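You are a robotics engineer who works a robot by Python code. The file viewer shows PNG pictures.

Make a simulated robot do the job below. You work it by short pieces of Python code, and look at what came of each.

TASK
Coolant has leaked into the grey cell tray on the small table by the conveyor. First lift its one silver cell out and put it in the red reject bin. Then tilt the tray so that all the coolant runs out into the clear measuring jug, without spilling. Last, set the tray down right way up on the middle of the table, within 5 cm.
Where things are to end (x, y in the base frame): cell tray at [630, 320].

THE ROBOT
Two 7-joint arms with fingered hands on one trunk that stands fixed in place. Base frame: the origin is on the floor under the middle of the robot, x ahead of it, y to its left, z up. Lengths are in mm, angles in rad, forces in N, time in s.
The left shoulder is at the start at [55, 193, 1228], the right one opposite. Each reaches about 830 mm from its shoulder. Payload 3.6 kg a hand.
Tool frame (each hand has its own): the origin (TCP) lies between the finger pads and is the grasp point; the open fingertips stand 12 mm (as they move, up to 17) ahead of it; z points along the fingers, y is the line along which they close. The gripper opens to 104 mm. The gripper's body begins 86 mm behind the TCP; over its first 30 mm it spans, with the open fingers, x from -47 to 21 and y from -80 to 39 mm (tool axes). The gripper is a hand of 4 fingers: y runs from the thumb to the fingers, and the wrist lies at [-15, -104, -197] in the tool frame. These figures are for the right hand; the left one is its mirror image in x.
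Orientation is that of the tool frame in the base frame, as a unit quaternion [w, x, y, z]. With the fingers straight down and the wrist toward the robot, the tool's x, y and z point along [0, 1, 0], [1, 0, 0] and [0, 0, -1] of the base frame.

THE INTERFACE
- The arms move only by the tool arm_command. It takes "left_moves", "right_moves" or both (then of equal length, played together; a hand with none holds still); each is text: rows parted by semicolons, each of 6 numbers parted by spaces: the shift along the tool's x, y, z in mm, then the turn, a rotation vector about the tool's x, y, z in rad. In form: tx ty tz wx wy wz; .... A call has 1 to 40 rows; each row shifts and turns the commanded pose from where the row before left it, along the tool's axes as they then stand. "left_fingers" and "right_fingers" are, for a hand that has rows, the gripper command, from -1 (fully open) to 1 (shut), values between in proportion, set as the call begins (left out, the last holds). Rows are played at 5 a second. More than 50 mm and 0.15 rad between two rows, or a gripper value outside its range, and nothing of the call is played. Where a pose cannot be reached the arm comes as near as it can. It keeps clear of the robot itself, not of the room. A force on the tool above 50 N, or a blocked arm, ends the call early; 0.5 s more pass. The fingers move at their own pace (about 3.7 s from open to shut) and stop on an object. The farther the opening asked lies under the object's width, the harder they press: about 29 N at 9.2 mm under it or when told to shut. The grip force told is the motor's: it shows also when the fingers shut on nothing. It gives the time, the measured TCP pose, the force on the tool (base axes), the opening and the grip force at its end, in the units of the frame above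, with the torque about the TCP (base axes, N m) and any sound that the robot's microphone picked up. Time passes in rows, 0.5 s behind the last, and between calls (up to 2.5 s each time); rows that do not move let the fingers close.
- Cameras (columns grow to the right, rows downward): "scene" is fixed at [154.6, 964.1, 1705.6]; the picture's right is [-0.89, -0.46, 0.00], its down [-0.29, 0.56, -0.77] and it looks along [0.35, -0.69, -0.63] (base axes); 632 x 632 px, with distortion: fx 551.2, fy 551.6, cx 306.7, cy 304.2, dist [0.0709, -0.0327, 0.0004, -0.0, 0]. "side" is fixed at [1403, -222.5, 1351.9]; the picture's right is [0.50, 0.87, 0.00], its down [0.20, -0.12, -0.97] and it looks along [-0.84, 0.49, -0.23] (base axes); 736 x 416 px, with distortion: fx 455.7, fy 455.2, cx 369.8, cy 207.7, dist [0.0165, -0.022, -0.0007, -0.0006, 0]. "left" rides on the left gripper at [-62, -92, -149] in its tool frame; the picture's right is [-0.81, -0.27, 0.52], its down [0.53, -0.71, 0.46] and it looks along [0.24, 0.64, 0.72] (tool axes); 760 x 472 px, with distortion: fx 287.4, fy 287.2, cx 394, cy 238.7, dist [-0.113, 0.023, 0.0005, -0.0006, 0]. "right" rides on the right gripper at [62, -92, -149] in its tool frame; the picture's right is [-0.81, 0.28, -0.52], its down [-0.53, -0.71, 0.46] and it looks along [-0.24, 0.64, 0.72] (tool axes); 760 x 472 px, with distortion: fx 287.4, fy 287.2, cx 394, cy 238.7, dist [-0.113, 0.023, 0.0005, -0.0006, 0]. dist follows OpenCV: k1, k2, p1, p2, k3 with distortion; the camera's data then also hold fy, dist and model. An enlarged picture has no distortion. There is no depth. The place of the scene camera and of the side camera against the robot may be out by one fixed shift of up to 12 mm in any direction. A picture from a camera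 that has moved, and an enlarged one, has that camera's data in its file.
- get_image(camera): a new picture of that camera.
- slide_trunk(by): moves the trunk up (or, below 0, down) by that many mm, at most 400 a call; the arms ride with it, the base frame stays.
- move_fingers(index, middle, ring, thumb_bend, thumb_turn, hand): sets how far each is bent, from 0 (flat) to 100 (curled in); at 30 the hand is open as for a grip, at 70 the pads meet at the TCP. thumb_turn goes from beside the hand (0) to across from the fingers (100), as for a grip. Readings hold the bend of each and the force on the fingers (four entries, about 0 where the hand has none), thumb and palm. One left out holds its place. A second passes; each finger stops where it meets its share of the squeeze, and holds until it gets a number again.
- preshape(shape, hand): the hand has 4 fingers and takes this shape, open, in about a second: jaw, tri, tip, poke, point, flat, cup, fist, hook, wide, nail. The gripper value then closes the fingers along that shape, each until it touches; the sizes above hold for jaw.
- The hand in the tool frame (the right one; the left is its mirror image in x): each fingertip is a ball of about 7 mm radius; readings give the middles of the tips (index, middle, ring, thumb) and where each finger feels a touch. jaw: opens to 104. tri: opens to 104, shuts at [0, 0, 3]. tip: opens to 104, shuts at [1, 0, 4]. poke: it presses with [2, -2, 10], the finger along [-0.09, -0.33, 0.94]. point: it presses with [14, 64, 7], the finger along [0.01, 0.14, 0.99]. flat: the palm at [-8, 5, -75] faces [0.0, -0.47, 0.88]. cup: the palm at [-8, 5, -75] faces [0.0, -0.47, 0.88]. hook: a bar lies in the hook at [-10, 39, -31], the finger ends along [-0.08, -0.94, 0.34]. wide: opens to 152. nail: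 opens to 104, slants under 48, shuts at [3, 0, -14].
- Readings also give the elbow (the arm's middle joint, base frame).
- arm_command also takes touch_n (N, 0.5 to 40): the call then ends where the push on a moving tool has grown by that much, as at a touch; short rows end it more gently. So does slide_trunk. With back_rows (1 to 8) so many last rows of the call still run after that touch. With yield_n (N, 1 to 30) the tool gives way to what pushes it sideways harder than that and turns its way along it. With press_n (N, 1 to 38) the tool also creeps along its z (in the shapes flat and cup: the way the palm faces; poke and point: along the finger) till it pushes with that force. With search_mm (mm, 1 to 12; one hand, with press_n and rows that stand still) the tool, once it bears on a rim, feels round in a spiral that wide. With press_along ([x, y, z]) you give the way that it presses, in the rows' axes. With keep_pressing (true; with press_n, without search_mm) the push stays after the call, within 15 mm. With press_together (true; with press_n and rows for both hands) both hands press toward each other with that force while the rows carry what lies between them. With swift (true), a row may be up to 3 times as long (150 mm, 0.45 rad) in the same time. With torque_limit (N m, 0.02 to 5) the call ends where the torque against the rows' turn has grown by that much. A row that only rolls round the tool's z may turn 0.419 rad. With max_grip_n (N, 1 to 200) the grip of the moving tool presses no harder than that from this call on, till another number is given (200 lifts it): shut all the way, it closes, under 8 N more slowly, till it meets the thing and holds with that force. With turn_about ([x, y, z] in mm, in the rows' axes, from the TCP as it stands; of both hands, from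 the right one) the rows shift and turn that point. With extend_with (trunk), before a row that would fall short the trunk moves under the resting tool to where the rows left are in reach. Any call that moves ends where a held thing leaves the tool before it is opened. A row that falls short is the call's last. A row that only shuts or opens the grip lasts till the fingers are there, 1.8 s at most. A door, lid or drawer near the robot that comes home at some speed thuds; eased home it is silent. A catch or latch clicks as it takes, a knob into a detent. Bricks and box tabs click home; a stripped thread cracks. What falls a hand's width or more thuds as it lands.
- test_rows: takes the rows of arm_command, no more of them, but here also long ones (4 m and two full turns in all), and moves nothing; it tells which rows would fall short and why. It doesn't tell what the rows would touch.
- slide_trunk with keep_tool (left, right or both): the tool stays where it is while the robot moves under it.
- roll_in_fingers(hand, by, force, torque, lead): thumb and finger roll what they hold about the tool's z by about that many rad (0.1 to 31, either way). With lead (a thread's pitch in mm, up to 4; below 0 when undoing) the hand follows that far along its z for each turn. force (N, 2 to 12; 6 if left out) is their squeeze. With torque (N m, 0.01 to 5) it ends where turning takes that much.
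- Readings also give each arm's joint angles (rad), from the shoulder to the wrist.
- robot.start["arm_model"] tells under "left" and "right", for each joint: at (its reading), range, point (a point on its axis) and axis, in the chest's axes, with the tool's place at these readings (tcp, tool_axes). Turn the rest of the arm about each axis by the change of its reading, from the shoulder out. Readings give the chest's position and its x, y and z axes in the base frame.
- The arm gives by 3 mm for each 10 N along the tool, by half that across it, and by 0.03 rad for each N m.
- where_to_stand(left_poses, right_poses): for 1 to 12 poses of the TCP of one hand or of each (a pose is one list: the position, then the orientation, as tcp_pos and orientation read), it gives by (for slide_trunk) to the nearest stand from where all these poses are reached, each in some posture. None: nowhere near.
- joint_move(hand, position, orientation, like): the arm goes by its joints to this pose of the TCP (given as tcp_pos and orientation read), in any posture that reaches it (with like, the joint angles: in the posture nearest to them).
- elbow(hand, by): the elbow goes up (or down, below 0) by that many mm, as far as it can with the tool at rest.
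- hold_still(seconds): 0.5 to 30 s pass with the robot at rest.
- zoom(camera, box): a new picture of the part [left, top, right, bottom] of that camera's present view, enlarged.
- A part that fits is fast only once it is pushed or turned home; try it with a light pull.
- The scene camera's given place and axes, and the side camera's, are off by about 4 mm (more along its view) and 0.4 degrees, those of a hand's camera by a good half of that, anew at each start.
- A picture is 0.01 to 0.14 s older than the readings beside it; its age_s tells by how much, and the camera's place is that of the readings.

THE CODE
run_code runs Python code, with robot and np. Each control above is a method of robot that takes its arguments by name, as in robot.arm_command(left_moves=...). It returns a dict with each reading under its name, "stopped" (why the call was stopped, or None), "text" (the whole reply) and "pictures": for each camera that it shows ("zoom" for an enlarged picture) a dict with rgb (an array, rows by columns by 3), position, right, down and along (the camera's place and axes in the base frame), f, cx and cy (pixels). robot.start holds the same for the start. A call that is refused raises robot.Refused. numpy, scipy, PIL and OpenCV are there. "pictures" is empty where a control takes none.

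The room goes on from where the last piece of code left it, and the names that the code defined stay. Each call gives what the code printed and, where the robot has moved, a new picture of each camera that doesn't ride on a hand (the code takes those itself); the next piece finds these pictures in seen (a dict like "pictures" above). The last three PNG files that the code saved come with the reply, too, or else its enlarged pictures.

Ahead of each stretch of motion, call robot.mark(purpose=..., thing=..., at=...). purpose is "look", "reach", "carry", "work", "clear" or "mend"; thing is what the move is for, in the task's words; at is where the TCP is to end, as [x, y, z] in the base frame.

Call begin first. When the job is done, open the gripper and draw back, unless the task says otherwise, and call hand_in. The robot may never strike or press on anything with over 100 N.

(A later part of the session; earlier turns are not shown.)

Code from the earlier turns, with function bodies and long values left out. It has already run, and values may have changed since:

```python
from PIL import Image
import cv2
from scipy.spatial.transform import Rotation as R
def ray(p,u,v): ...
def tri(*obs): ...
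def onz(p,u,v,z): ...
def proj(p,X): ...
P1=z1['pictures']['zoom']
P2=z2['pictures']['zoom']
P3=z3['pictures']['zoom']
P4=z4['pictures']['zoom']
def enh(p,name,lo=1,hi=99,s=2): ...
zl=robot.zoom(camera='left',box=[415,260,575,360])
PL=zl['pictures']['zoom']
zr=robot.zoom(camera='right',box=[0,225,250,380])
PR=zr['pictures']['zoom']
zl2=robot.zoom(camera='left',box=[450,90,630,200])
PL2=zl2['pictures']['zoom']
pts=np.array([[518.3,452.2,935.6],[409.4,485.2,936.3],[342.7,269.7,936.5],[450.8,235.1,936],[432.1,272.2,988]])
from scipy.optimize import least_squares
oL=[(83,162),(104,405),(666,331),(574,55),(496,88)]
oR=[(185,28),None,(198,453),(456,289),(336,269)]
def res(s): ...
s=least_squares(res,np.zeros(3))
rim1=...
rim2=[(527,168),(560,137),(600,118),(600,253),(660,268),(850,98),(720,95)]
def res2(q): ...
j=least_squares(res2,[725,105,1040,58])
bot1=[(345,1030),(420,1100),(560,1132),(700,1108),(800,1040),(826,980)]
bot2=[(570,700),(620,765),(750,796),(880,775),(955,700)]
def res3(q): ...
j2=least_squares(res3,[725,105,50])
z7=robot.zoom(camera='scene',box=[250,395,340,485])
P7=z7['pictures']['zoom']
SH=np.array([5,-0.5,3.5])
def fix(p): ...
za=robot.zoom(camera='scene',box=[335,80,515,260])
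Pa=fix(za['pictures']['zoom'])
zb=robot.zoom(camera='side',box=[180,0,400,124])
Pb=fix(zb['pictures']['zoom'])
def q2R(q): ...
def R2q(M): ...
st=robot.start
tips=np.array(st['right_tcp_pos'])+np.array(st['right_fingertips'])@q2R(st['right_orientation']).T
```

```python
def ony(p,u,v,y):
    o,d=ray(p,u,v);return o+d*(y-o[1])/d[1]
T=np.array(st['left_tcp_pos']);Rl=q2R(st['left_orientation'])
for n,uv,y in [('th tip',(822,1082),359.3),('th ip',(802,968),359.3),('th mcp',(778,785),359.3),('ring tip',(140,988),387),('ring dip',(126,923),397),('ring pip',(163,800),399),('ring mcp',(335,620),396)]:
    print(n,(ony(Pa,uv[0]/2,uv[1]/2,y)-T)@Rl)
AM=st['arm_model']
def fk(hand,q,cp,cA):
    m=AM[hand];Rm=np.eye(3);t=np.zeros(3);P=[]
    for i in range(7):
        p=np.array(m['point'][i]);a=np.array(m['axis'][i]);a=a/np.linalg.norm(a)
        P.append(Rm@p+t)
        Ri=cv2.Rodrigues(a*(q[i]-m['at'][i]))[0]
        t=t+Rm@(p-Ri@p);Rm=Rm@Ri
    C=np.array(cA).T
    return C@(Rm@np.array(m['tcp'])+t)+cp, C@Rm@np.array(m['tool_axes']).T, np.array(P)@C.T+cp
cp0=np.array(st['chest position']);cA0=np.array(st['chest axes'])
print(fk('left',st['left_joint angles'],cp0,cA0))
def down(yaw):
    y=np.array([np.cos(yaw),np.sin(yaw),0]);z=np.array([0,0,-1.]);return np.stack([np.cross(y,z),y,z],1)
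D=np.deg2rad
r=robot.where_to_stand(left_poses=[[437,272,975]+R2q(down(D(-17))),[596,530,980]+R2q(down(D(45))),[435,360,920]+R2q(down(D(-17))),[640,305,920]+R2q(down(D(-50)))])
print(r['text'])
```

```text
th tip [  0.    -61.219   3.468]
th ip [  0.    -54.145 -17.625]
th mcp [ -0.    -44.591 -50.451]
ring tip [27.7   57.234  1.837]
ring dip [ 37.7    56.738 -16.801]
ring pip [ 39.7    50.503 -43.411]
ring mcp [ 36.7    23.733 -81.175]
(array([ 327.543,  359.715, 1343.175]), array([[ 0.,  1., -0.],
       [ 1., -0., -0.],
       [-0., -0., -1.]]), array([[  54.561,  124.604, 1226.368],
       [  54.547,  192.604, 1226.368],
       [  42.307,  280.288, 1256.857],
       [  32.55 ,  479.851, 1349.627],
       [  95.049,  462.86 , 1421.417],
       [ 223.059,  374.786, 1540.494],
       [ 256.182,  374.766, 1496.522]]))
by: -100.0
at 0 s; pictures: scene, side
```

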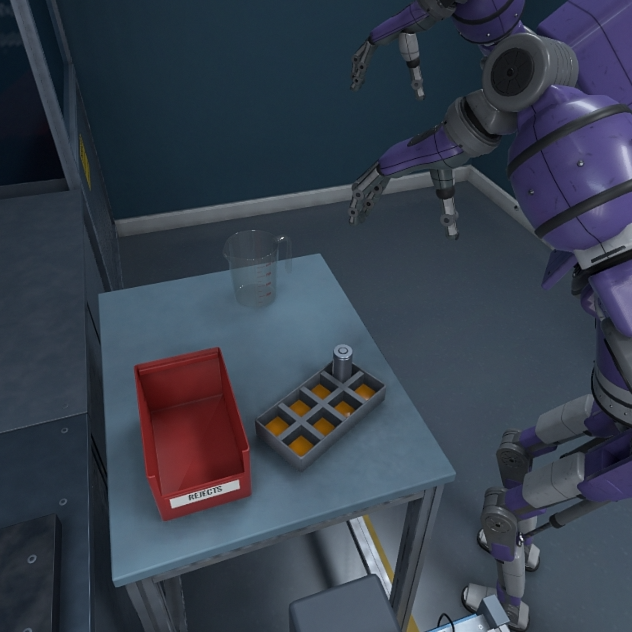

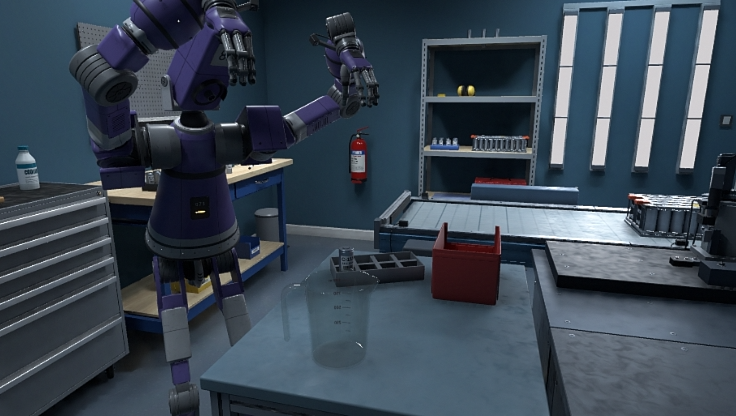

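```python
import time
JUG=np.array([731,107,1044.])
def Rot(axis,ang): 
    axis=np.array(axis,float);return R.from_rotvec(axis/np.linalg.norm(axis)*ang).as_matrix()
def pour_pose(lip_t,g_t,pdir,th,lip):
    # lip_t: lip in tool frame, g_t: downhill direction (angle in tool xy), pdir: world heading of pour
    g=np.array([np.cos(g_t),np.sin(g_t),0]); w=down(0)@g
    yaw=pdir-np.arctan2(w[1],w[0]);M0=down(yaw)
    p=np.array([np.cos(pdir),np.sin(pdir),0]);n=np.cross([0,0,1],p)
    M=Rot(n,th)@M0
    return lip-M@lip_t,M
t0=time.time()
for x in (700,750,800,850,900,950):
    r=robot.where_to_stand(left_poses=[[x,193,1000]+R2q(down(0))]);print(x,r['text'].replace('\n',' '))
print(time.time()-t0)
```

```text
700 by: -100.0
750 by: -100.0
800 by: None
850 by: None
900 by: None
950 by: None
0.37467145919799805
at 0 s; pictures: scene, side
```

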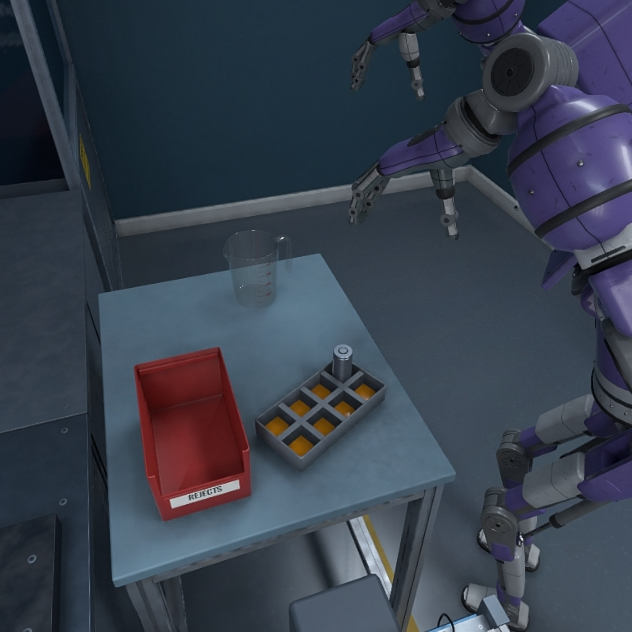

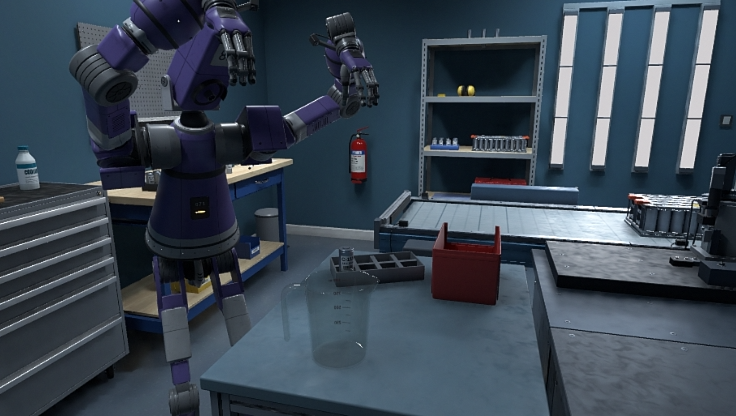

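```python
def wts(poses,hand='left'):
    r=robot.where_to_stand(**{hand+'_poses':[[float(v) for v in p]+R2q(M) for p,M in poses]});return r.get('by')
Mf=Rot([0,1,0],-D(50))@down(0)
W=np.array([15,-104,-197.])
for z in (700,800,900,1000,1100,1200,1300,1400):
    print(z,[(x,wts([(np.array([x,193,z])-Mf@W,Mf)])) for x in range(560,800,20)])
```

```text
700 [(560, -400.0), (580, -400.0), (600, -400.0), (620, -400.0), (640, -400.0), (660, -400.0), (680, -400.0), (700, -400.0), (720, None), (740, None), (760, None), (780, None)]
800 [(560, -300.0), (580, -300.0), (600, -400.0), (620, -400.0), (640, -400.0), (660, -400.0), (680, -400.0), (700, -400.0), (720, -400.0), (740, None), (760, None), (780, None)]
900 [(560, -200.0), (580, -300.0), (600, -300.0), (620, -400.0), (640, -400.0), (660, -400.0), (680, -400.0), (700, -400.0), (720, None), (740, None), (760, None), (780, None)]
1000 [(560, -200.0), (580, -200.0), (600, -300.0), (620, -300.0), (640, -300.0), (660, -300.0), (680, -300.0), (700, None), (720, None), (740, None), (760, None), (780, None)]
1100 [(560, -100.0), (580, -200.0), (600, -200.0), (620, -200.0), (640, -200.0), (660, -200.0), (680, None), (700, None), (720, None), (740, None), (760, None), (780, None)]
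1200 [(560, -100.0), (580, -100.0), (600, -100.0), (620, -100.0), (640, -100.0), (660, None), (680, None), (700, None), (720, None), (740, None), (760, None), (780, None)]
1300 [(560, 0.0), (580, 0.0), (600, 0.0), (620, 0.0), (640, None), (660, None), (680, None), (700, None), (720, None), (740, None), (760, None), (780, None)]
1400 [(560, 0.0), (580, 0.0), (600, 0.0), (620, None), (640, None), (660, None), (680, None), (700, None), (720, None), (740, None), (760, None), (780, None)]
at 0 s; pictures: scene, side
```

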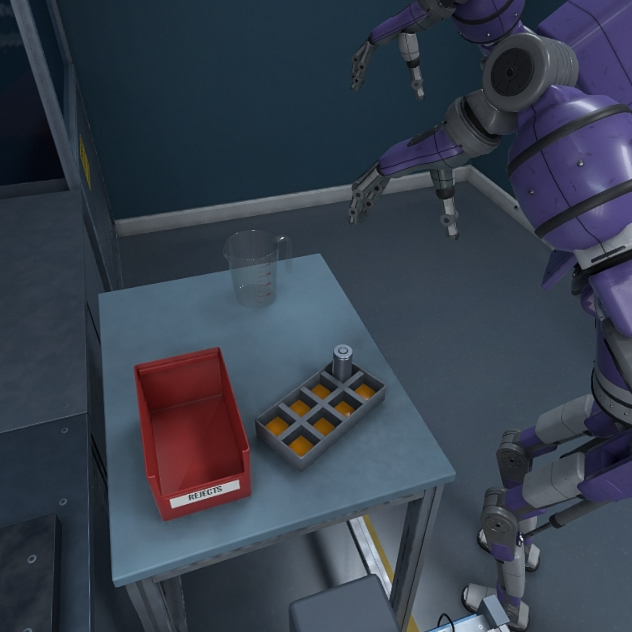

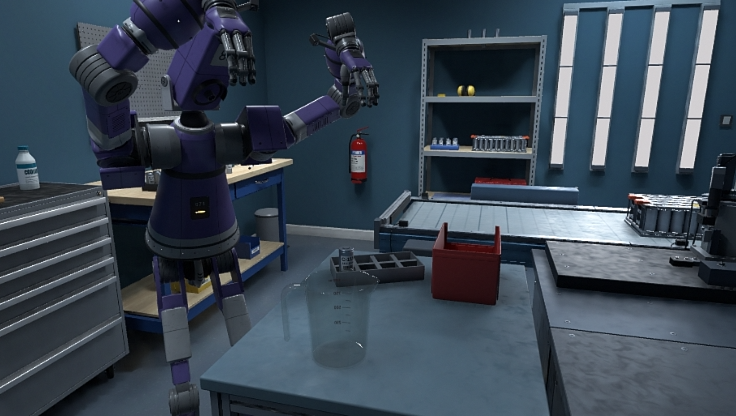

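```python
def rows_from(cur,poses):
    p0,M0=cur;out=[]
    for p,M in poses:
        out.append(np.r_[M0.T@(np.array(p)-p0),R.from_matrix(M0.T@M).as_rotvec()]);p0,M0=np.array(p,float),M
    return np.array(out)
def txt(rows): return '; '.join(' '.join(['%.3f'%v for v in r[:3]]+['%.6f'%v for v in r[3:]]) for r in rows)
cmd=(np.array(st['left_tcp_pos'],float),down(0))
Rz=lambda a:Rot([0,0,1],a)
LEAN=D(12)
Gp=np.array([26,-25,23.]);GM=Rot([1,0,0],-LEAN)@down(0)
LIP=np.array([-56,-112,40.])
def tool_of(tp,tM): return tp+tM@Gp,tM@GM
def tray_pour(th,head,a,lip):
    yaw=head-np.arctan2(-np.cos(a),-np.sin(a));p=np.array([np.cos(head),np.sin(head),0])
    M=Rot(np.cross([0,0,1],p),th)@Rz(yaw);return lip-M@LIP,M
T0=(np.array([435,360,900.]),Rz(D(-17.2)))
TF=(np.array([645,303,900.]),Rz(D(-47)))
sh=np.array([54.5,192.6,1226.4])
def seq(head=-108,a=45,off=(-8,0)):
    L=[(np.array([437,272,1050.]),down(0)),(np.array([437,272,974.]),down(0)),(np.array([437,272,1120.]),down(0)),(np.array([596,530,1125.]),down(D(25))),(np.array([596,530,975.]),down(D(25))),(np.array([596,530,1070.]),down(D(25)))]
    L+=[tool_of(T0[0]+[0,0,100],T0[1]),tool_of(*T0),tool_of(T0[0]+[0,0,160],T0[1])]
    for th in (0,10,20,30,40,50,60,70,80,90,100,70,40,10):
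        L.append(tool_of(*tray_pour(D(th),D(head),D(a),JUG+[off[0],off[1],8+40*max(0,np.cos(D(th)))])))
    L+=[tool_of(TF[0]+[0,0,160],TF[1]),tool_of(*TF)]
    return L
L=seq()
for i,(p,M) in enumerate(L): print(i+1,p.round(),(p+M@W).round(),round(np.linalg.norm(p+M@W-sh)))
r=robot.test_rows(left_moves=txt(rows_from(cmd,L)));print(r['text'])
```

```text
1 [ 437.  272. 1050.] [ 333.  287. 1247.] 295
2 [437. 272. 974.] [ 333.  287. 1171.] 299
3 [ 437.  272. 1120.] [ 333.  287. 1317.] 308
4 [ 596.  530. 1125.] [ 495.  500. 1322.] 546
5 [596. 530. 975.] [ 495.  500. 1172.] 540
6 [ 596.  530. 1070.] [ 495.  500. 1267.] 539
7 [ 452.  328. 1023.] [ 370.  412. 1213.] 384
8 [452. 328. 923.] [ 370.  412. 1113.] 401
9 [ 452.  328. 1083.] [ 370.  412. 1273.] 387
10 [ 757.  222. 1075.] [ 639.  224. 1265.] 586
11 [ 757.  223. 1095.] [ 629.  194. 1276.] 577
12 [ 756.  220. 1114.] [ 619.  163. 1281.] 568
13 [ 754.  215. 1132.] [ 608.  131. 1279.] 560
14 [ 751.  206. 1146.] [ 598.  100. 1270.] 553
15 [ 747.  194. 1158.] [ 588.   69. 1254.] 549
16 [ 743.  179. 1167.] [ 579.   41. 1232.] 546
17 [ 737.  162. 1172.] [ 571.   16. 1205.] 546
18 [ 731.  144. 1174.] [ 564.   -5. 1173.] 549
19 [ 725.  124. 1172.] [ 559.  -21. 1137.] 555
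20 [ 718.  104. 1173.] [ 555.  -33. 1106.] 562
21 [ 737.  162. 1172.] [ 571.   16. 1205.] 546
22 [ 751.  206. 1146.] [ 598.  100. 1270.] 553
23 [ 757.  223. 1095.] [ 629.  194. 1276.] 577
24 [ 644.  267. 1083.] [ 614.  381. 1273.] 592
25 [644. 267. 923.] [ 614.  381. 1113.] 601
left hand would fall short: row 10, 11, 12, 13, 14, 15, 16, 17, 18, 19, 20, 21, 22, 23, 24, 25 (row 10: joint 2 at its end (1 is at the shoulder); short by 40.0 mm and 0.087 rad; another posture of the arm reaches the last pose; with extend_with the robot looks for a place from which the rows are in reach)
left fingertips at the last pose, as now bent (base frame): [[680.0, 221.0, 921.0], [692.0, 231.0, 917.0], [706.0, 242.0, 917.0], [604.0, 310.0, 921.0]]
at 0 s; pictures: scene, side
```

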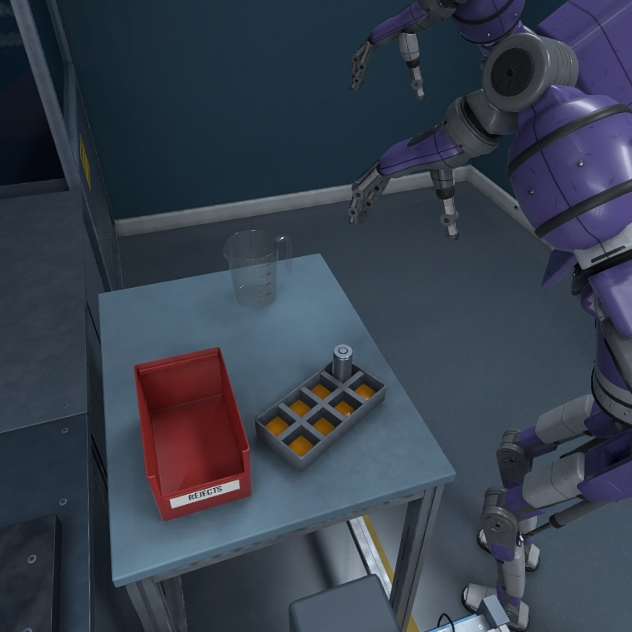

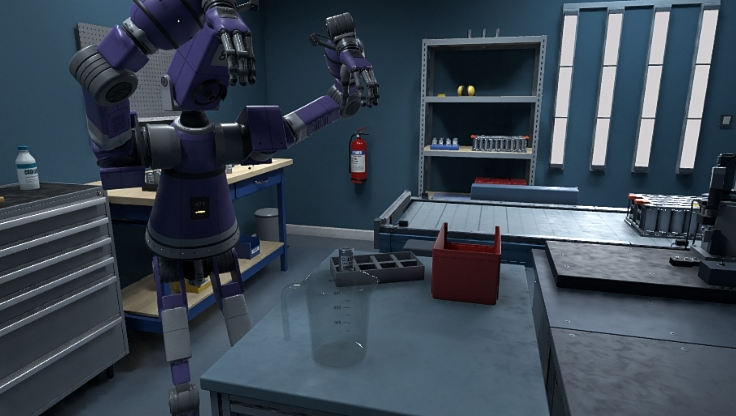

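```python
LIM=np.array(AM['left']['range'])
def ik(p,M,q0,cp=cp0,cA=cA0,wq=0.5,wm=0.0):
    mid=LIM.mean(1);half=(LIM[:,1]-LIM[:,0])/2
    def f(q):
        P,Mq,J=fk('left',q,cp,cA)
        return np.r_[P-p,200*cv2.Rodrigues(M.T@Mq)[0][:,0],wq*(q-q0),wm*((q-mid)/half)**3]
    s=least_squares(f,np.clip(q0,LIM[:,0]+.02,LIM[:,1]-.02),bounds=(LIM[:,0]+.01,LIM[:,1]-.01),max_nfev=60)
    return s.x,np.linalg.norm(s.fun[:6])
rng=np.random.default_rng(0)
for idx in (0,7,11,18):
    sols=[]
    for k in range(40):
        q,e=ik(*L[idx],rng.uniform(LIM[:,0],LIM[:,1]),wq=0.05)
        if e<1: sols.append(np.r_[q,fk('left',q,cp0,cA0)[2][3]])
    sols=np.array(sorted(sols,key=lambda s:(s[5]>0,s[2])));print(idx+1);print(sols.round(2))
```

```text
1
[[   2.16    1.41   -1.7     2.32    1.11   -1.21    1.    132.4   495.9  1237.93]
 [   1.23    1.33   -0.68    2.32    1.06   -1.4     0.9   138.28  491.16 1181.23]
 [   1.13    1.29   -0.56    2.32    1.05   -1.44    0.88  140.16  488.45 1168.62]
 [   1.11    1.29   -0.54    2.32    1.04   -1.45    0.87  140.56  487.82 1166.06]
 [   0.88    1.05   -0.19    2.32    0.95   -1.67    0.72  155.14  460.06 1097.77]
 [   0.09    2.56   -0.08    2.32    0.87   -0.34    1.76  159.04  367.18 1464.67]
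 [   0.09    2.54   -0.08    2.32    0.9    -0.35    1.73  157.97  370.84 1462.43]
 [   0.09    2.52   -0.07    2.32    0.93   -0.37    1.68  156.38  376.27 1458.92]
 [   0.1     2.37    0.01    2.32    1.06   -0.51    1.47  146.67  411.   1431.32]
 [   0.07    2.14    0.15    2.32    1.13   -0.72    1.29  136.39  452.34 1381.37]
 [  -0.21    1.84    0.58    2.32    1.14   -1.03    1.1   130.53  488.8  1294.78]
 [  -0.23    1.83    0.61    2.32    1.13   -1.04    1.09  130.53  489.69 1290.83]
 [  -1.02    1.73    1.48    2.32    1.11   -1.22    1.    132.51  495.94 1236.34]
 [  -1.13    1.73    1.6     2.32    1.1    -1.24    0.99  132.91  495.96 1230.99]
 [   2.88   -0.38    2.49    2.32   -1.14   -0.81   -1.99  253.66   92.57 1446.65]
 [   2.93   -0.32    2.55    2.32   -1.14   -0.74   -2.04  246.52  110.62 1460.04]
 [   1.07    1.27   -0.49    2.32   -2.1     1.47   -2.28  141.67  486.04 1159.34]
 [   0.95    1.16   -0.31    2.32   -2.14    1.57   -2.35  147.58  475.42 1128.68]
 [   0.09    2.27    0.06    2.32   -2.04    0.59   -1.76  141.74  429.88 1411.53]
 [  -0.14    1.88    0.49    2.32   -2.      0.99   -2.02  130.65  485.91 1306.18]
 [  -0.43    1.78    0.84    2.32   -2.02    1.11   -2.09  130.83  493.3  1270.55]
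 [   2.87   -0.39    2.49    2.32    2.      0.82    1.16  254.4    90.72 1445.14]
 [   2.9    -0.36    2.52    2.32    2.      0.78    1.13  250.78   99.78 1452.33]
 [   2.91   -0.35    2.53    2.32    2.      0.77    1.13  249.57  102.85 1454.6 ]
 [   2.91   -0.33    2.54    2.32    2.      0.75    1.12  248.26  106.17 1456.99]]
8
[[   1.94    1.47   -1.92    1.89    1.61   -0.56    0.1   112.97  500.25 1215.21]
 [   1.54    1.48   -1.49    1.89    1.58   -0.6     0.1   108.98  500.41 1204.45]
 [   1.      1.45   -0.9     1.89    1.54   -0.66    0.1   103.47  499.7  1187.82]
 [   0.63    1.38   -0.47    1.89    1.48   -0.76    0.09   96.82  496.65 1163.46]
 [   0.56    1.35   -0.37    1.89    1.46   -0.8     0.09   94.5   494.65 1153.19]
 [  -0.36    2.3    -0.16    1.89   -2.01   -0.24   -2.12  215.15  427.55 1357.5 ]
 [   0.43    1.19   -0.11    1.89    1.36   -0.97    0.05   87.89  480.88 1108.18]
 [  -0.33    2.19   -0.09    1.89   -2.51   -0.14   -1.7   194.77  448.25 1341.13]
 [   0.43    0.94    0.1     1.89    1.22   -1.23   -0.03   89.75  445.44 1044.66]
 [   0.44    0.85    0.15    1.89    1.17   -1.32   -0.07   93.67  430.06 1025.7 ]
 [  -0.36    1.91    0.16    1.89    1.95   -0.26   -0.05  148.87  485.42 1285.97]
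 [  -0.36    1.9     0.17    1.89    1.93   -0.27   -0.04  147.83  486.07 1284.36]
 [  -0.45    1.81    0.33    1.89    1.78   -0.37    0.05  133.98  493.75 1260.84]
 [   0.62    0.38    0.45    1.89    0.83   -1.76   -0.35  144.42  321.02  955.05]
 [   0.66    0.31    0.5     1.89    0.76   -1.83   -0.41  156.64  301.36  950.81]
 [  -0.33    2.16   -0.06    1.89    0.37    0.12    1.69  189.04  453.65 1335.71]
 [  -0.33    2.15   -0.06    1.89    0.34    0.12    1.71  188.49  454.15 1335.18]
 [  -0.32    2.07   -0.      1.89   -0.44    0.12    2.44  174.95  466.07 1320.74]
 [  -0.33    2.01    0.05    1.89   -0.84    0.16    2.8   165.24  473.88 1308.96]
 [   0.59    0.44    0.41    1.89   -2.26    1.71    2.84  134.98  337.21  960.28]
 [   0.71    0.22    0.57    1.89   -2.48    1.9     2.65  172.73  277.3   948.8 ]
 [   1.47   -0.3     1.42    1.89    2.66    1.99    1.58  327.13  127.42 1086.25]
 [   1.81   -0.29    1.78    1.89    2.34    1.79    1.29  356.8   129.67 1172.86]
 [   1.89   -0.27    1.86    1.89    2.27    1.72    1.23  361.03  135.24 1195.35]
 [   1.91   -0.27    1.89    1.89    2.25    1.7     1.21  362.07  137.44 1202.5 ]
 [   2.25   -0.08    2.25    1.89    1.99    1.36    1.01  359.96  188.86 1296.3 ]]
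12
[[   2.41    0.19   -2.54    0.89    1.61   -0.81    1.23  344.2   236.65 1337.47]
 [   2.23    0.34   -2.01    0.89    1.16   -1.04    1.18  350.02  270.36 1295.89]
 [   1.93    0.35   -1.26    0.89    0.61   -1.28    0.97  356.99  274.5  1226.29]
 [   1.87    0.33   -1.11    0.89    0.5    -1.32    0.91  358.06  269.21 1212.45]
 [   1.84    0.31   -1.01    0.89    0.42   -1.33    0.87  358.64  264.79 1204.05]
 [   1.83    0.31   -1.      0.89    0.41   -1.34    0.86  358.71  264.15 1202.98]
 [   1.83    0.3    -0.98    0.89    0.4    -1.34    0.86  358.81  263.15 1201.36]
 [   1.77    0.26   -0.82    0.89    0.27   -1.36    0.79  359.55  253.73 1188.68]
 [   1.77    0.26   -0.79    0.89    0.25   -1.37    0.78  359.66  251.6  1186.32]
 [   1.69    0.16   -0.51    0.89    0.01   -1.38    0.65  360.25  228.87 1167.95]
 [   1.64   -0.14    0.19    0.89   -0.6    -1.28    0.32  357.42  153.64 1156.14]
 [   1.7    -0.29    0.56    0.89   -0.91   -1.17    0.18  353.96  117.7  1172.27]
 [   2.39   -0.33    2.47    0.89   -2.76   -0.48    0.43  338.18  108.9  1329.95]
 [   2.39   -0.33    2.47    0.89   -2.77   -0.48    0.43  338.17  109.09 1330.12]
 [   2.41    0.19   -2.55    0.89   -1.53    0.81   -1.91  344.14  236.21 1337.79]
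 [   2.39    0.21   -2.49    0.89   -1.58    0.83   -1.91  344.71  240.73 1334.4 ]
 [   2.16    0.36   -1.82    0.89   -2.12    1.11   -2.01  351.96  276.05 1278.95]
 [   2.08    0.37   -1.62    0.89   -2.26    1.18   -2.06  353.88  278.68 1260.64]
 [   1.93    0.35   -1.25    0.89   -2.54    1.28   -2.18  357.08  274.17 1225.15]
 [   1.9     0.34   -1.18    0.89   -2.59    1.3    -2.2   357.55  272.09 1219.17]
 [   1.9     0.34   -1.17    0.89   -2.6     1.3    -2.21  357.62  271.76 1218.34]
 [   1.84    0.31   -1.02    0.89   -2.71    1.33   -2.27  358.58  265.29 1204.88]
 [   1.64   -0.     -0.12    0.89    2.81    1.35   -2.69  359.41  187.76 1154.15]
 [   1.64   -0.11    0.12    0.89    2.6     1.3    -2.79  357.94  160.96 1154.72]
 [   1.67   -0.22    0.38    0.89    2.38    1.23   -2.9   355.73  134.05 1162.81]]
19
[[   1.98    0.04   -1.97    1.     -0.06   -1.66    1.07  367.55  179.12 1221.48]
 [   1.96    0.05   -1.93    1.     -0.1    -1.66    1.04  367.51  181.31 1215.96]
 [   1.7     0.08   -1.4     1.     -0.61   -1.56    0.78  358.48  187.45 1150.35]
 [   1.46   -0.04   -0.88    1.     -1.1    -1.34    0.59  336.43  159.18 1093.68]
 [   1.39   -0.11   -0.68    1.     -1.28   -1.24    0.55  325.48  139.92 1078.04]
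 [   1.32   -0.21   -0.46    1.     -1.5    -1.11    0.52  312.96  115.04 1067.04]
 [   1.31   -0.24   -0.39    1.     -1.57   -1.07    0.52  308.9   106.32 1065.  ]
 [   1.27   -0.39   -0.11    1.     -1.87   -0.91    0.55  293.94   71.19 1064.71]
 [   1.27   -0.39   -0.11    1.     -1.87   -0.91    0.55  293.85   70.97 1064.75]
 [   2.14   -0.06   -2.34    1.     -2.82    1.63   -1.87  363.26  152.22 1261.67]
 [   2.14   -0.06   -2.33    1.     -2.84    1.64   -1.88  363.58  153.54 1260.31]
 [   2.14   -0.06   -2.33    1.     -2.84    1.64   -1.88  363.59  153.58 1260.26]
 [   2.13   -0.05   -2.31    1.     -2.85    1.64   -1.89  363.86  154.73 1259.05]
 [   2.13   -0.05   -2.31    1.     -2.85    1.64   -1.89  363.89  154.86 1258.92]
 [   1.62    0.05   -1.23    1.      2.37    1.5    -2.43  352.67  182.08 1130.51]
 [   1.57    0.03   -1.12    1.      2.27    1.46   -2.48  348.    176.41 1117.73]
 [   1.36   -0.15   -0.58    1.      1.76    1.18   -2.61  319.78  128.97 1072.15]
 [   1.27   -0.39   -0.12    1.      1.28    0.92   -2.6   294.22   71.92 1064.59]]
at 0 s; pictures: none, as the robot has not moved
```

```python
CELL=np.array([437,272,992.])
Mc=down(D(12));pre=CELL+[0,0,45]-Mc@[2.5,0,0]
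ql,e=ik(pre,Mc,np.array([1.05,1.15,-0.45,2.3,1.0,-1.5,0.85]));print(ql,e)
q0=np.array(st['left_joint angles'])
for t in np.linspace(0,1,6): print(fk('left',q0+(ql-q0)*t,cp0,cA0)[0])
def show(r):
    for k in ('stopped','time','left_tcp_pos','left_orientation','left_force','left_moment','left_grip_width','left_gripper_force','left_finger forces','left_fingertips','left_joint angles','left_elbow','chest position'): print(k,r.get(k))
    for k in r:
        if k not in st and k!='pictures': print(k,r[k])
robot.mark(purpose='reach',thing='silver cell',at=[437,272,975])
r=robot.joint_move(hand='left',position=[float(v) for v in pre],orientation=R2q(Mc),like=[float(v) for v in ql]);show(r)
cmd=(pre.copy(),Mc.copy())
g=robot.get_image(camera='left');H1=g['pictures']['left'];Image.fromarray(H1['rgb']).resize((1520,944),Image.LANCZOS).save('h.png')
print(proj(H1,CELL)*2)
```

```text
[ 1.127  1.198 -0.594  2.348  0.896 -1.615  1.096] 3.7074612470269235e-05
[ 327.543  359.715 1343.175]
[ 355.783  391.343 1269.43 ]
[ 381.095  396.609 1195.526]
[ 404.286  376.133 1128.789]
[ 424.169  332.474 1074.774]
[ 437.52   269.555 1037.   ]
stopped None
time 2.2
left_tcp_pos [437.6, 270.1, 1036.9]
left_orientation [-0.002, 0.629, 0.778, -0.001]
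left_force [0.1, 0.3, 0.1]
left_moment [0.02, 0.01, 0.04]
left_grip_width 103.8
left_gripper_force 0.1
left_finger forces [0.0, 0.0, 0.0, 0.1, 0.1, 0.0]
left_fingertips [[-6.3, 58.1, 3.1], [11.3, 59.1, 3.2], [27.7, 59.8, 0.0], [0.0, -59.2, 2.1]]
left_joint angles [1.108, 1.185, -0.572, 2.347, 0.89, -1.63, 1.089]
left_elbow [157.0, 475.2, 1144.7]
chest position [36.0, -0.0, 1234.0]
[[848.31  632.637]]
at 2 s; pictures: scene, side, h.png
```

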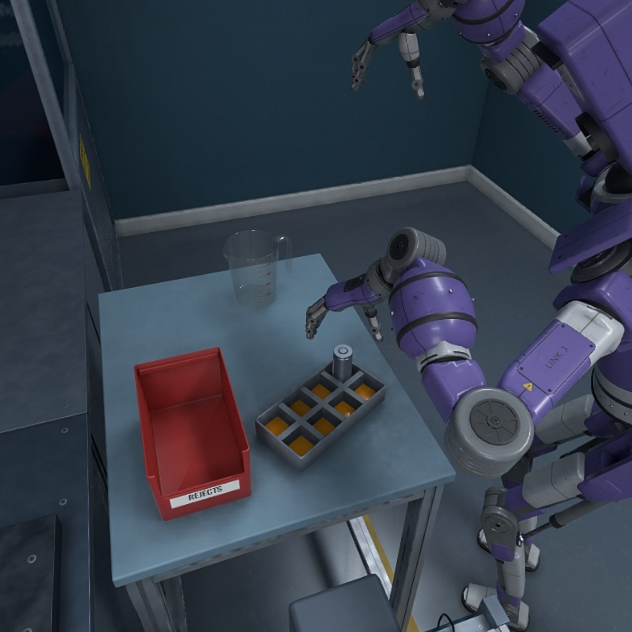

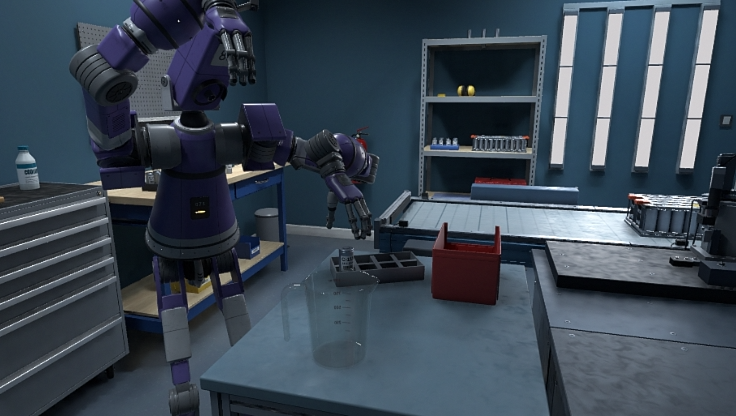

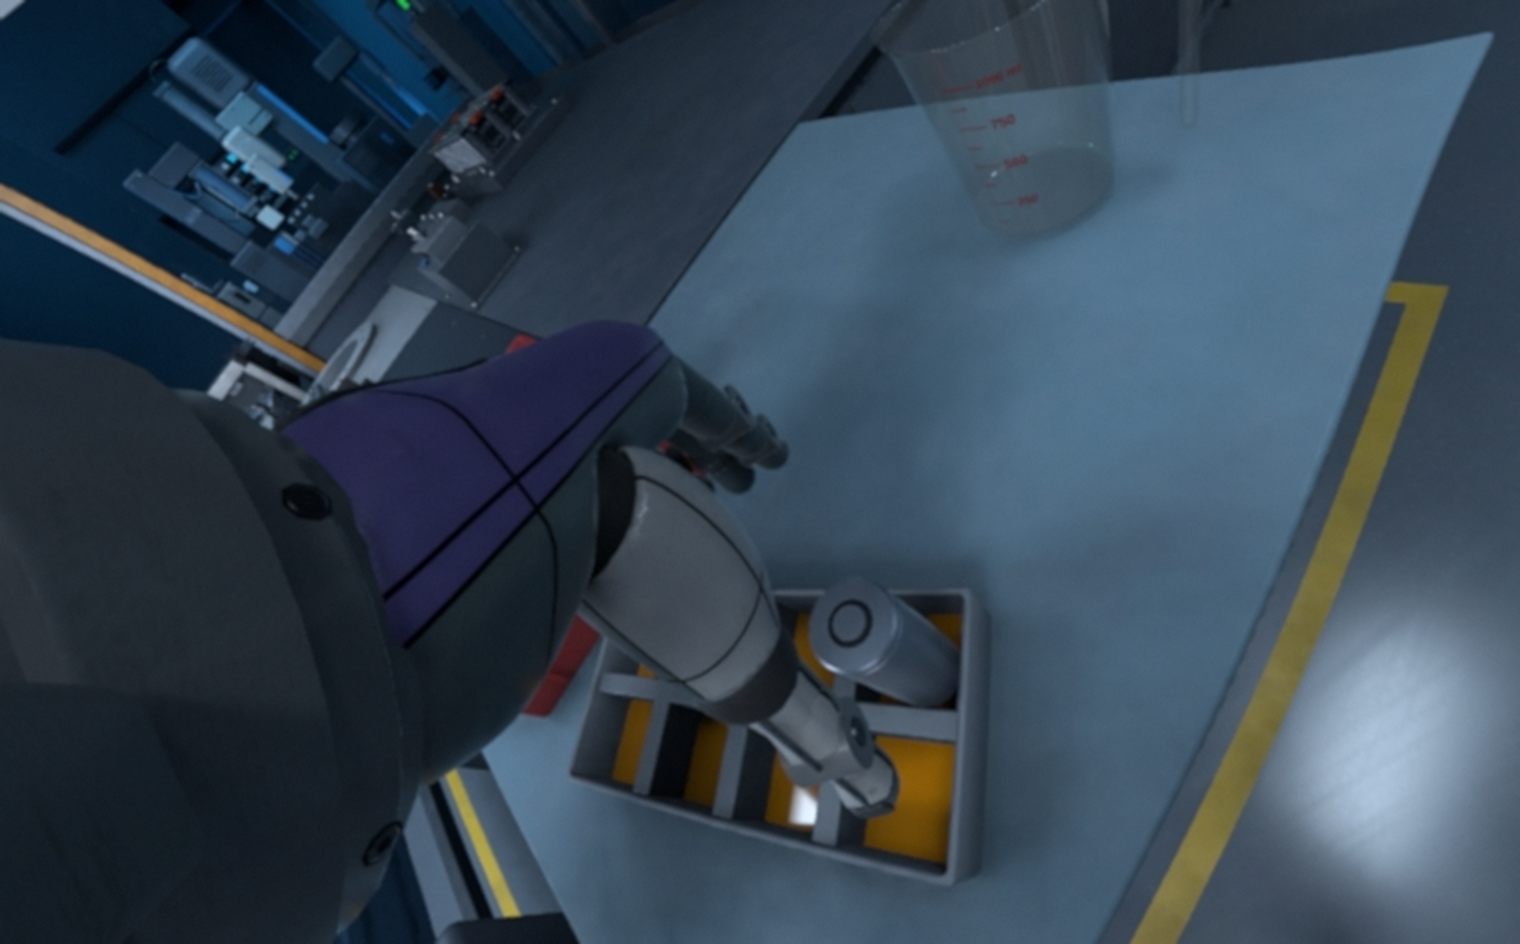

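```python
def pose(r): return np.array(r['left_tcp_pos']),q2R(r['left_orientation'])
def tipsW(r):
    p,M=pose(r);return p+np.array(r['left_fingertips'])@M.T
def draw(p,name,pts=None,lines=None,s=2,gam=0.75):
    a=p['rgb'].astype(float)/255;a=(np.clip(a/np.percentile(a,99.5),0,1)**gam*255).astype(np.uint8)
    a=cv2.resize(a,None,fx=s,fy=s,interpolation=cv2.INTER_CUBIC)
    if pts is not None:
        for u,v in (proj(p,np.array(pts,float))+.5)*s-.5: cv2.circle(a,(int(round(u)),int(round(v))),3,(0,255,0),-1)
    for Ln in lines or []:
        cv2.polylines(a,[np.round((proj(p,np.array(Ln,float))+.5)*s-.5).astype(np.int32)],False,(255,255,0),1)
    Image.fromarray(a).save(name)
def tray_lines(tp,tM):
    c=np.array([[-58,-114],[58,-114],[58,114],[-58,114],[-58,-114.]])
    return [tp+np.c_[c,np.full(5,z)]@tM.T for z in (0,40)]
def zm(cam,box):
    p=robot.zoom(camera=cam,box=[int(v) for v in box])['pictures']['zoom'];return fix(p) if cam in('scene','side') else p
r1=r
Q1=zm('scene',[270,290,410,430]);Q2=zm('side',[290,205,440,290]);Q3=zm('left',[230,200,630,450])
for p,n in ((Q1,'a.png'),(Q2,'b.png'),(Q3,'c.png')): draw(p,n,np.vstack([tipsW(r),CELL]),tray_lines(*T0))
TF=(np.array([626,293,900.]),Rz(D(-46)))
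print(robot.test_rows(left_moves=txt(rows_from(cmd,seq()[1:])))['text'])
```

```text
every row is in reach
left fingertips at the last pose, as now bent (base frame): [[662.0, 211.0, 921.0], [674.0, 222.0, 917.0], [688.0, 233.0, 917.0], [585.0, 299.0, 921.0]]
at 2 s; pictures: scene, side, a.png, b.png, c.png
```

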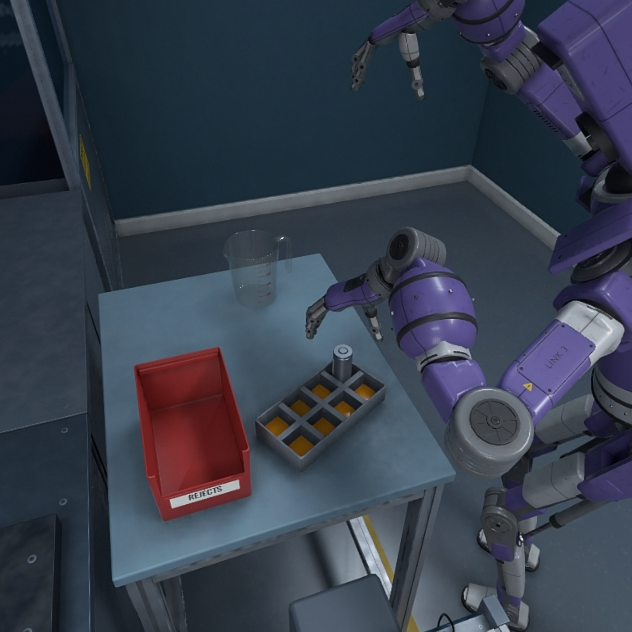

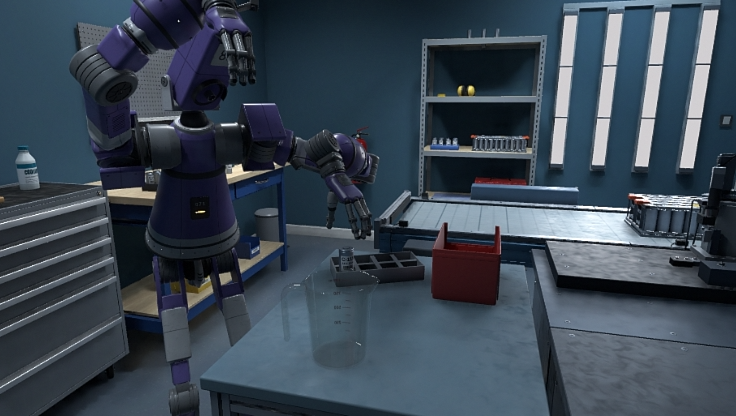

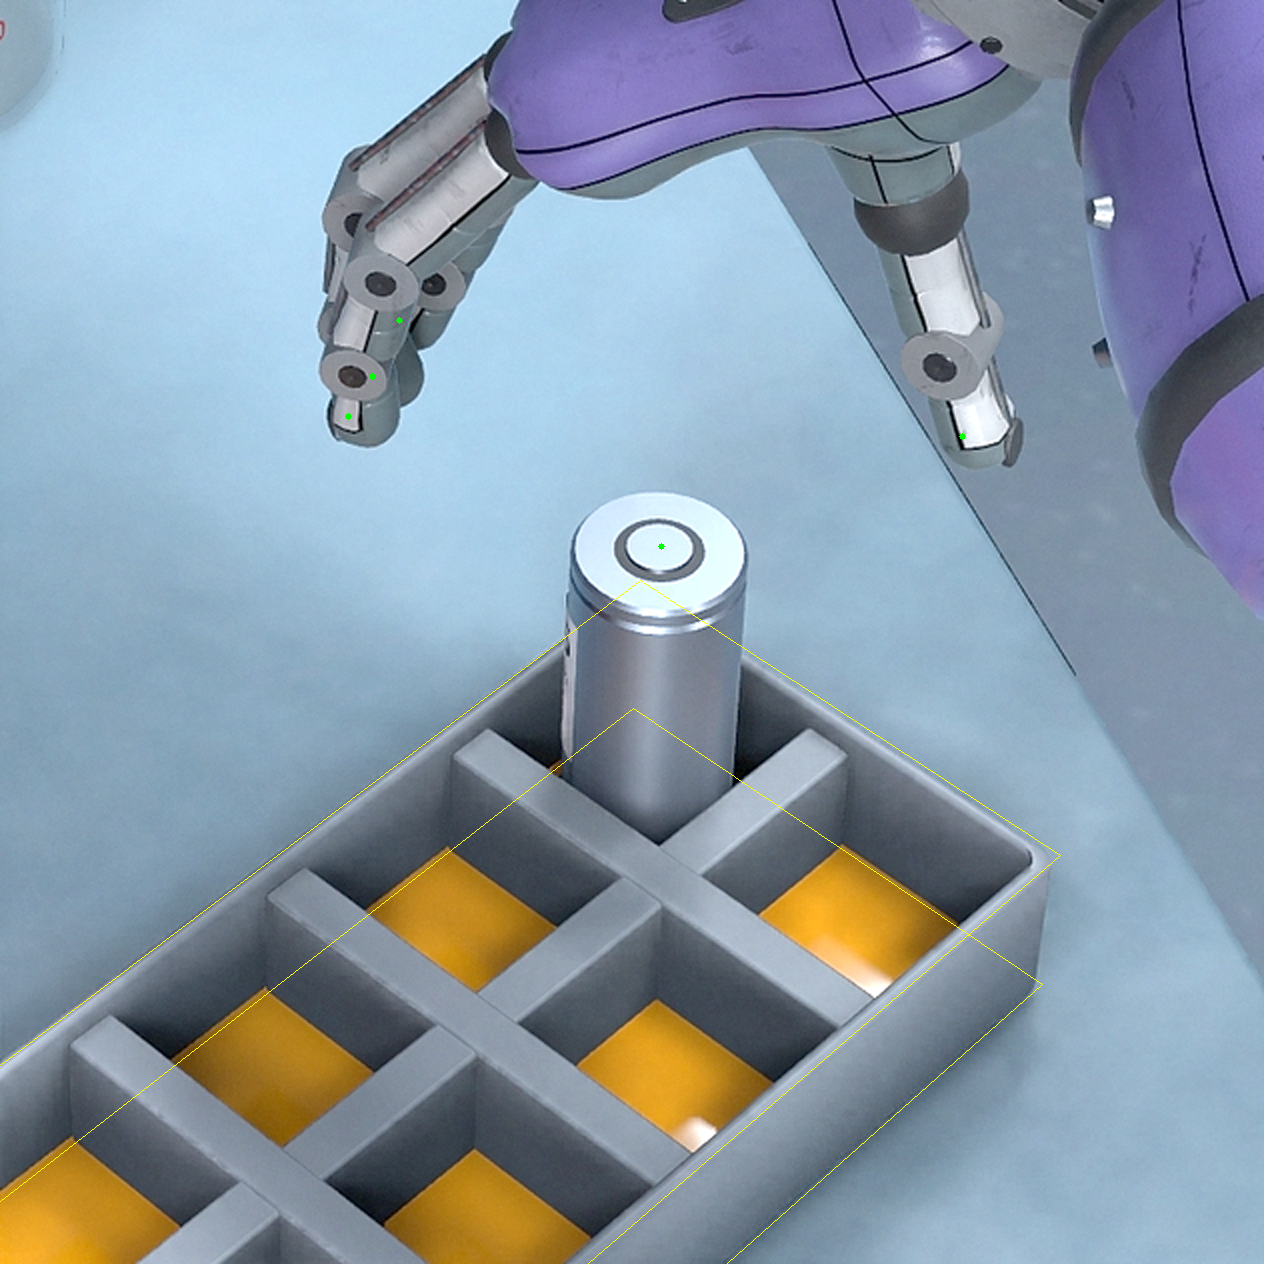

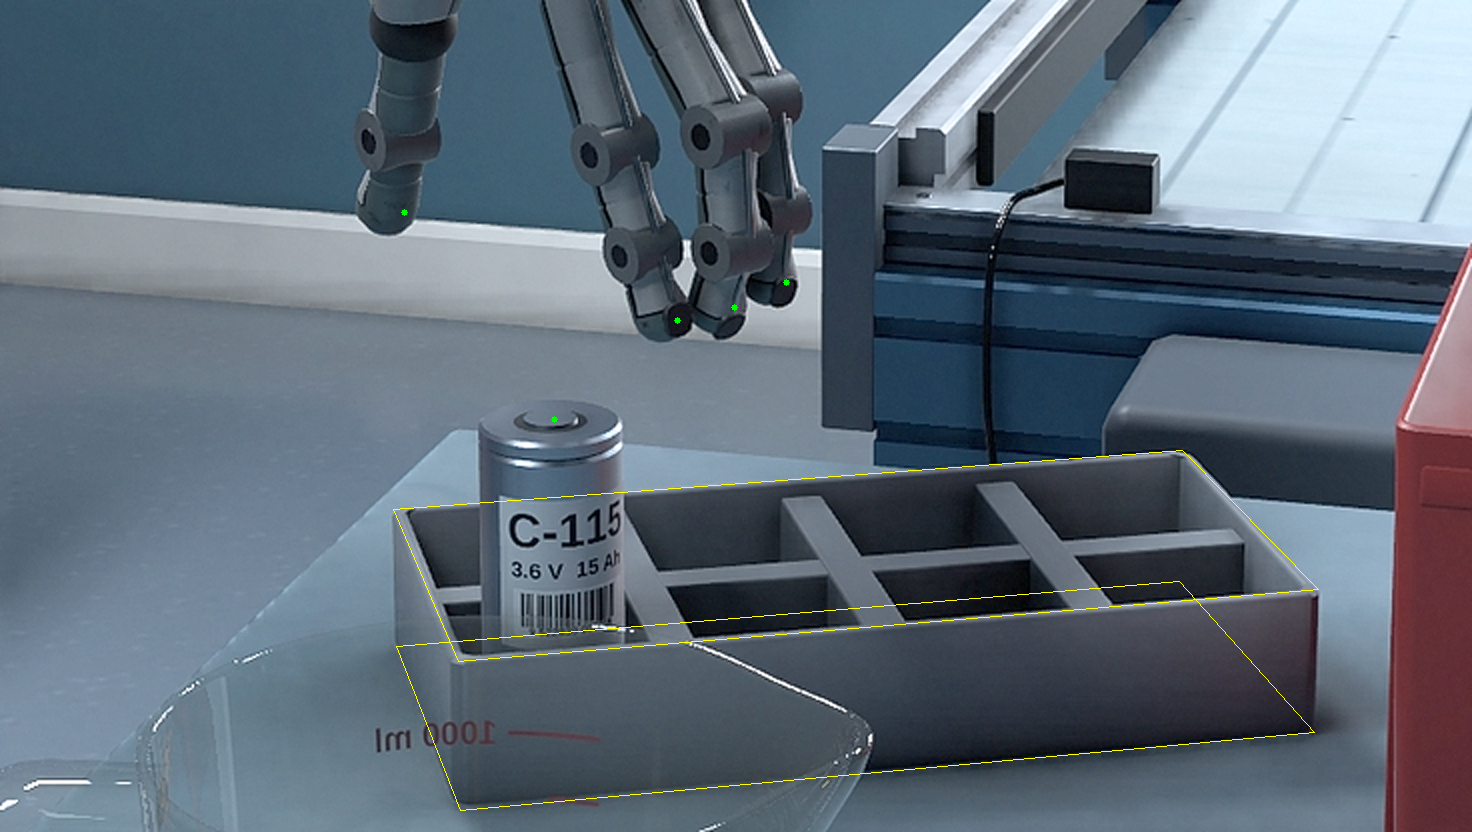

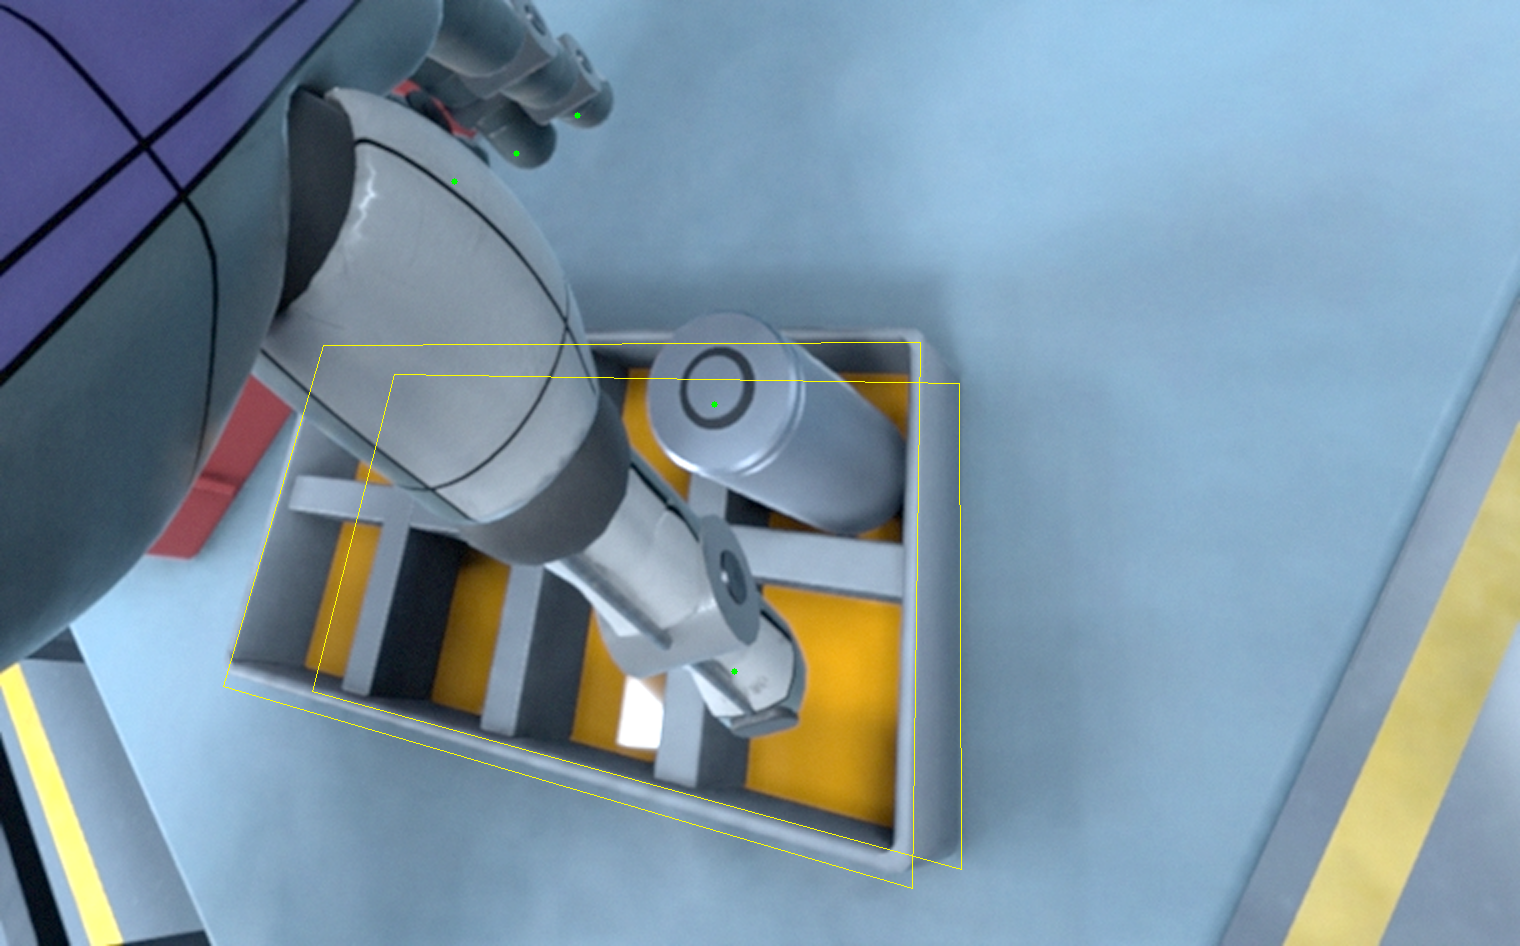

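```python
from scipy.interpolate import PchipInterpolator, CubicSpline
from scipy.spatial.transform import Slerp
dS=np.array([1.5,2.5,0]);SH=SH+dS;CELL=CELL+dS;JUG=JUG+dS;T0=(T0[0]+dS,T0[1])
def ease(t): t=np.clip(t,0,1);return t*t*(3-2*t)
def interp(A,B,s):
    return A[0]+(np.array(B[0])-A[0])*s, A[1]@R.from_rotvec(R.from_matrix(A[1].T@B[1]).as_rotvec()*s).as_matrix()
def line(A,B,n): return [interp(A,B,ease((i+1)/n)) for i in range(n)]
def go(poses,**kw):
    global cmd
    rows=rows_from(cmd,poses)
    r=robot.arm_command(left_moves=txt(rows),**kw)
    cmd=(np.array(poses[-1][0],float),poses[-1][1]) if not r['stopped'] else pose(r)
    return r
gp=(CELL+[0,0,-19]-Mc@[2.0,0,0],Mc)
robot.mark(purpose='reach',thing='silver cell',at=[float(v) for v in gp[0]])
r=go(line(cmd,gp,6)+[gp]*10,left_fingers=1,max_grip_n=18);show(r);print(gp[0])
Q1=zm('scene',[270,290,410,430]);Q2=zm('side',[290,205,440,290]);Q3=zm('left',[230,200,630,450])
for p,n in ((Q1,'a.png'),(Q2,'b.png'),(Q3,'c.png')): draw(p,n,tipsW(r),s=1)
```

```text
stopped None
time 5.9
left_tcp_pos [439.1, 271.4, 972.6]
left_orientation [-0.001, 0.629, 0.778, -0.002]
left_force [-0.7, -0.9, 0.1]
left_moment [0.05, -0.01, -0.04]
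left_grip_width 28.7
left_gripper_force 15.3
left_finger forces [8.5, 3.8, 0.1, 0.0, 12.1, 0.0]
left_fingertips [[-6.4, 20.7, 3.8], [11.0, 21.4, 4.1], [27.0, 15.1, 0.8], [0.0, -24.3, 3.3]]
left_joint angles [0.935, 1.201, -0.632, 2.32, 0.721, -1.463, 1.124]
left_elbow [143.0, 479.7, 1129.3]
chest position [36.1, -0.0, 1234.0]
left_mean force [0.16, -0.3, -0.02]
left_touch [[-4.1, 17.3, 4.2], [8.5, 17.1, 3.7], None, [1.3, -19.1, 3.1]]
right_mean force [0.13, 0.0, -0.03]
left joints allow a turn about the tool's z of [4.014, -1.745]
[438.916 272.544 973.   ]
at 6 s; pictures: scene, side, a.png, b.png, c.png
```

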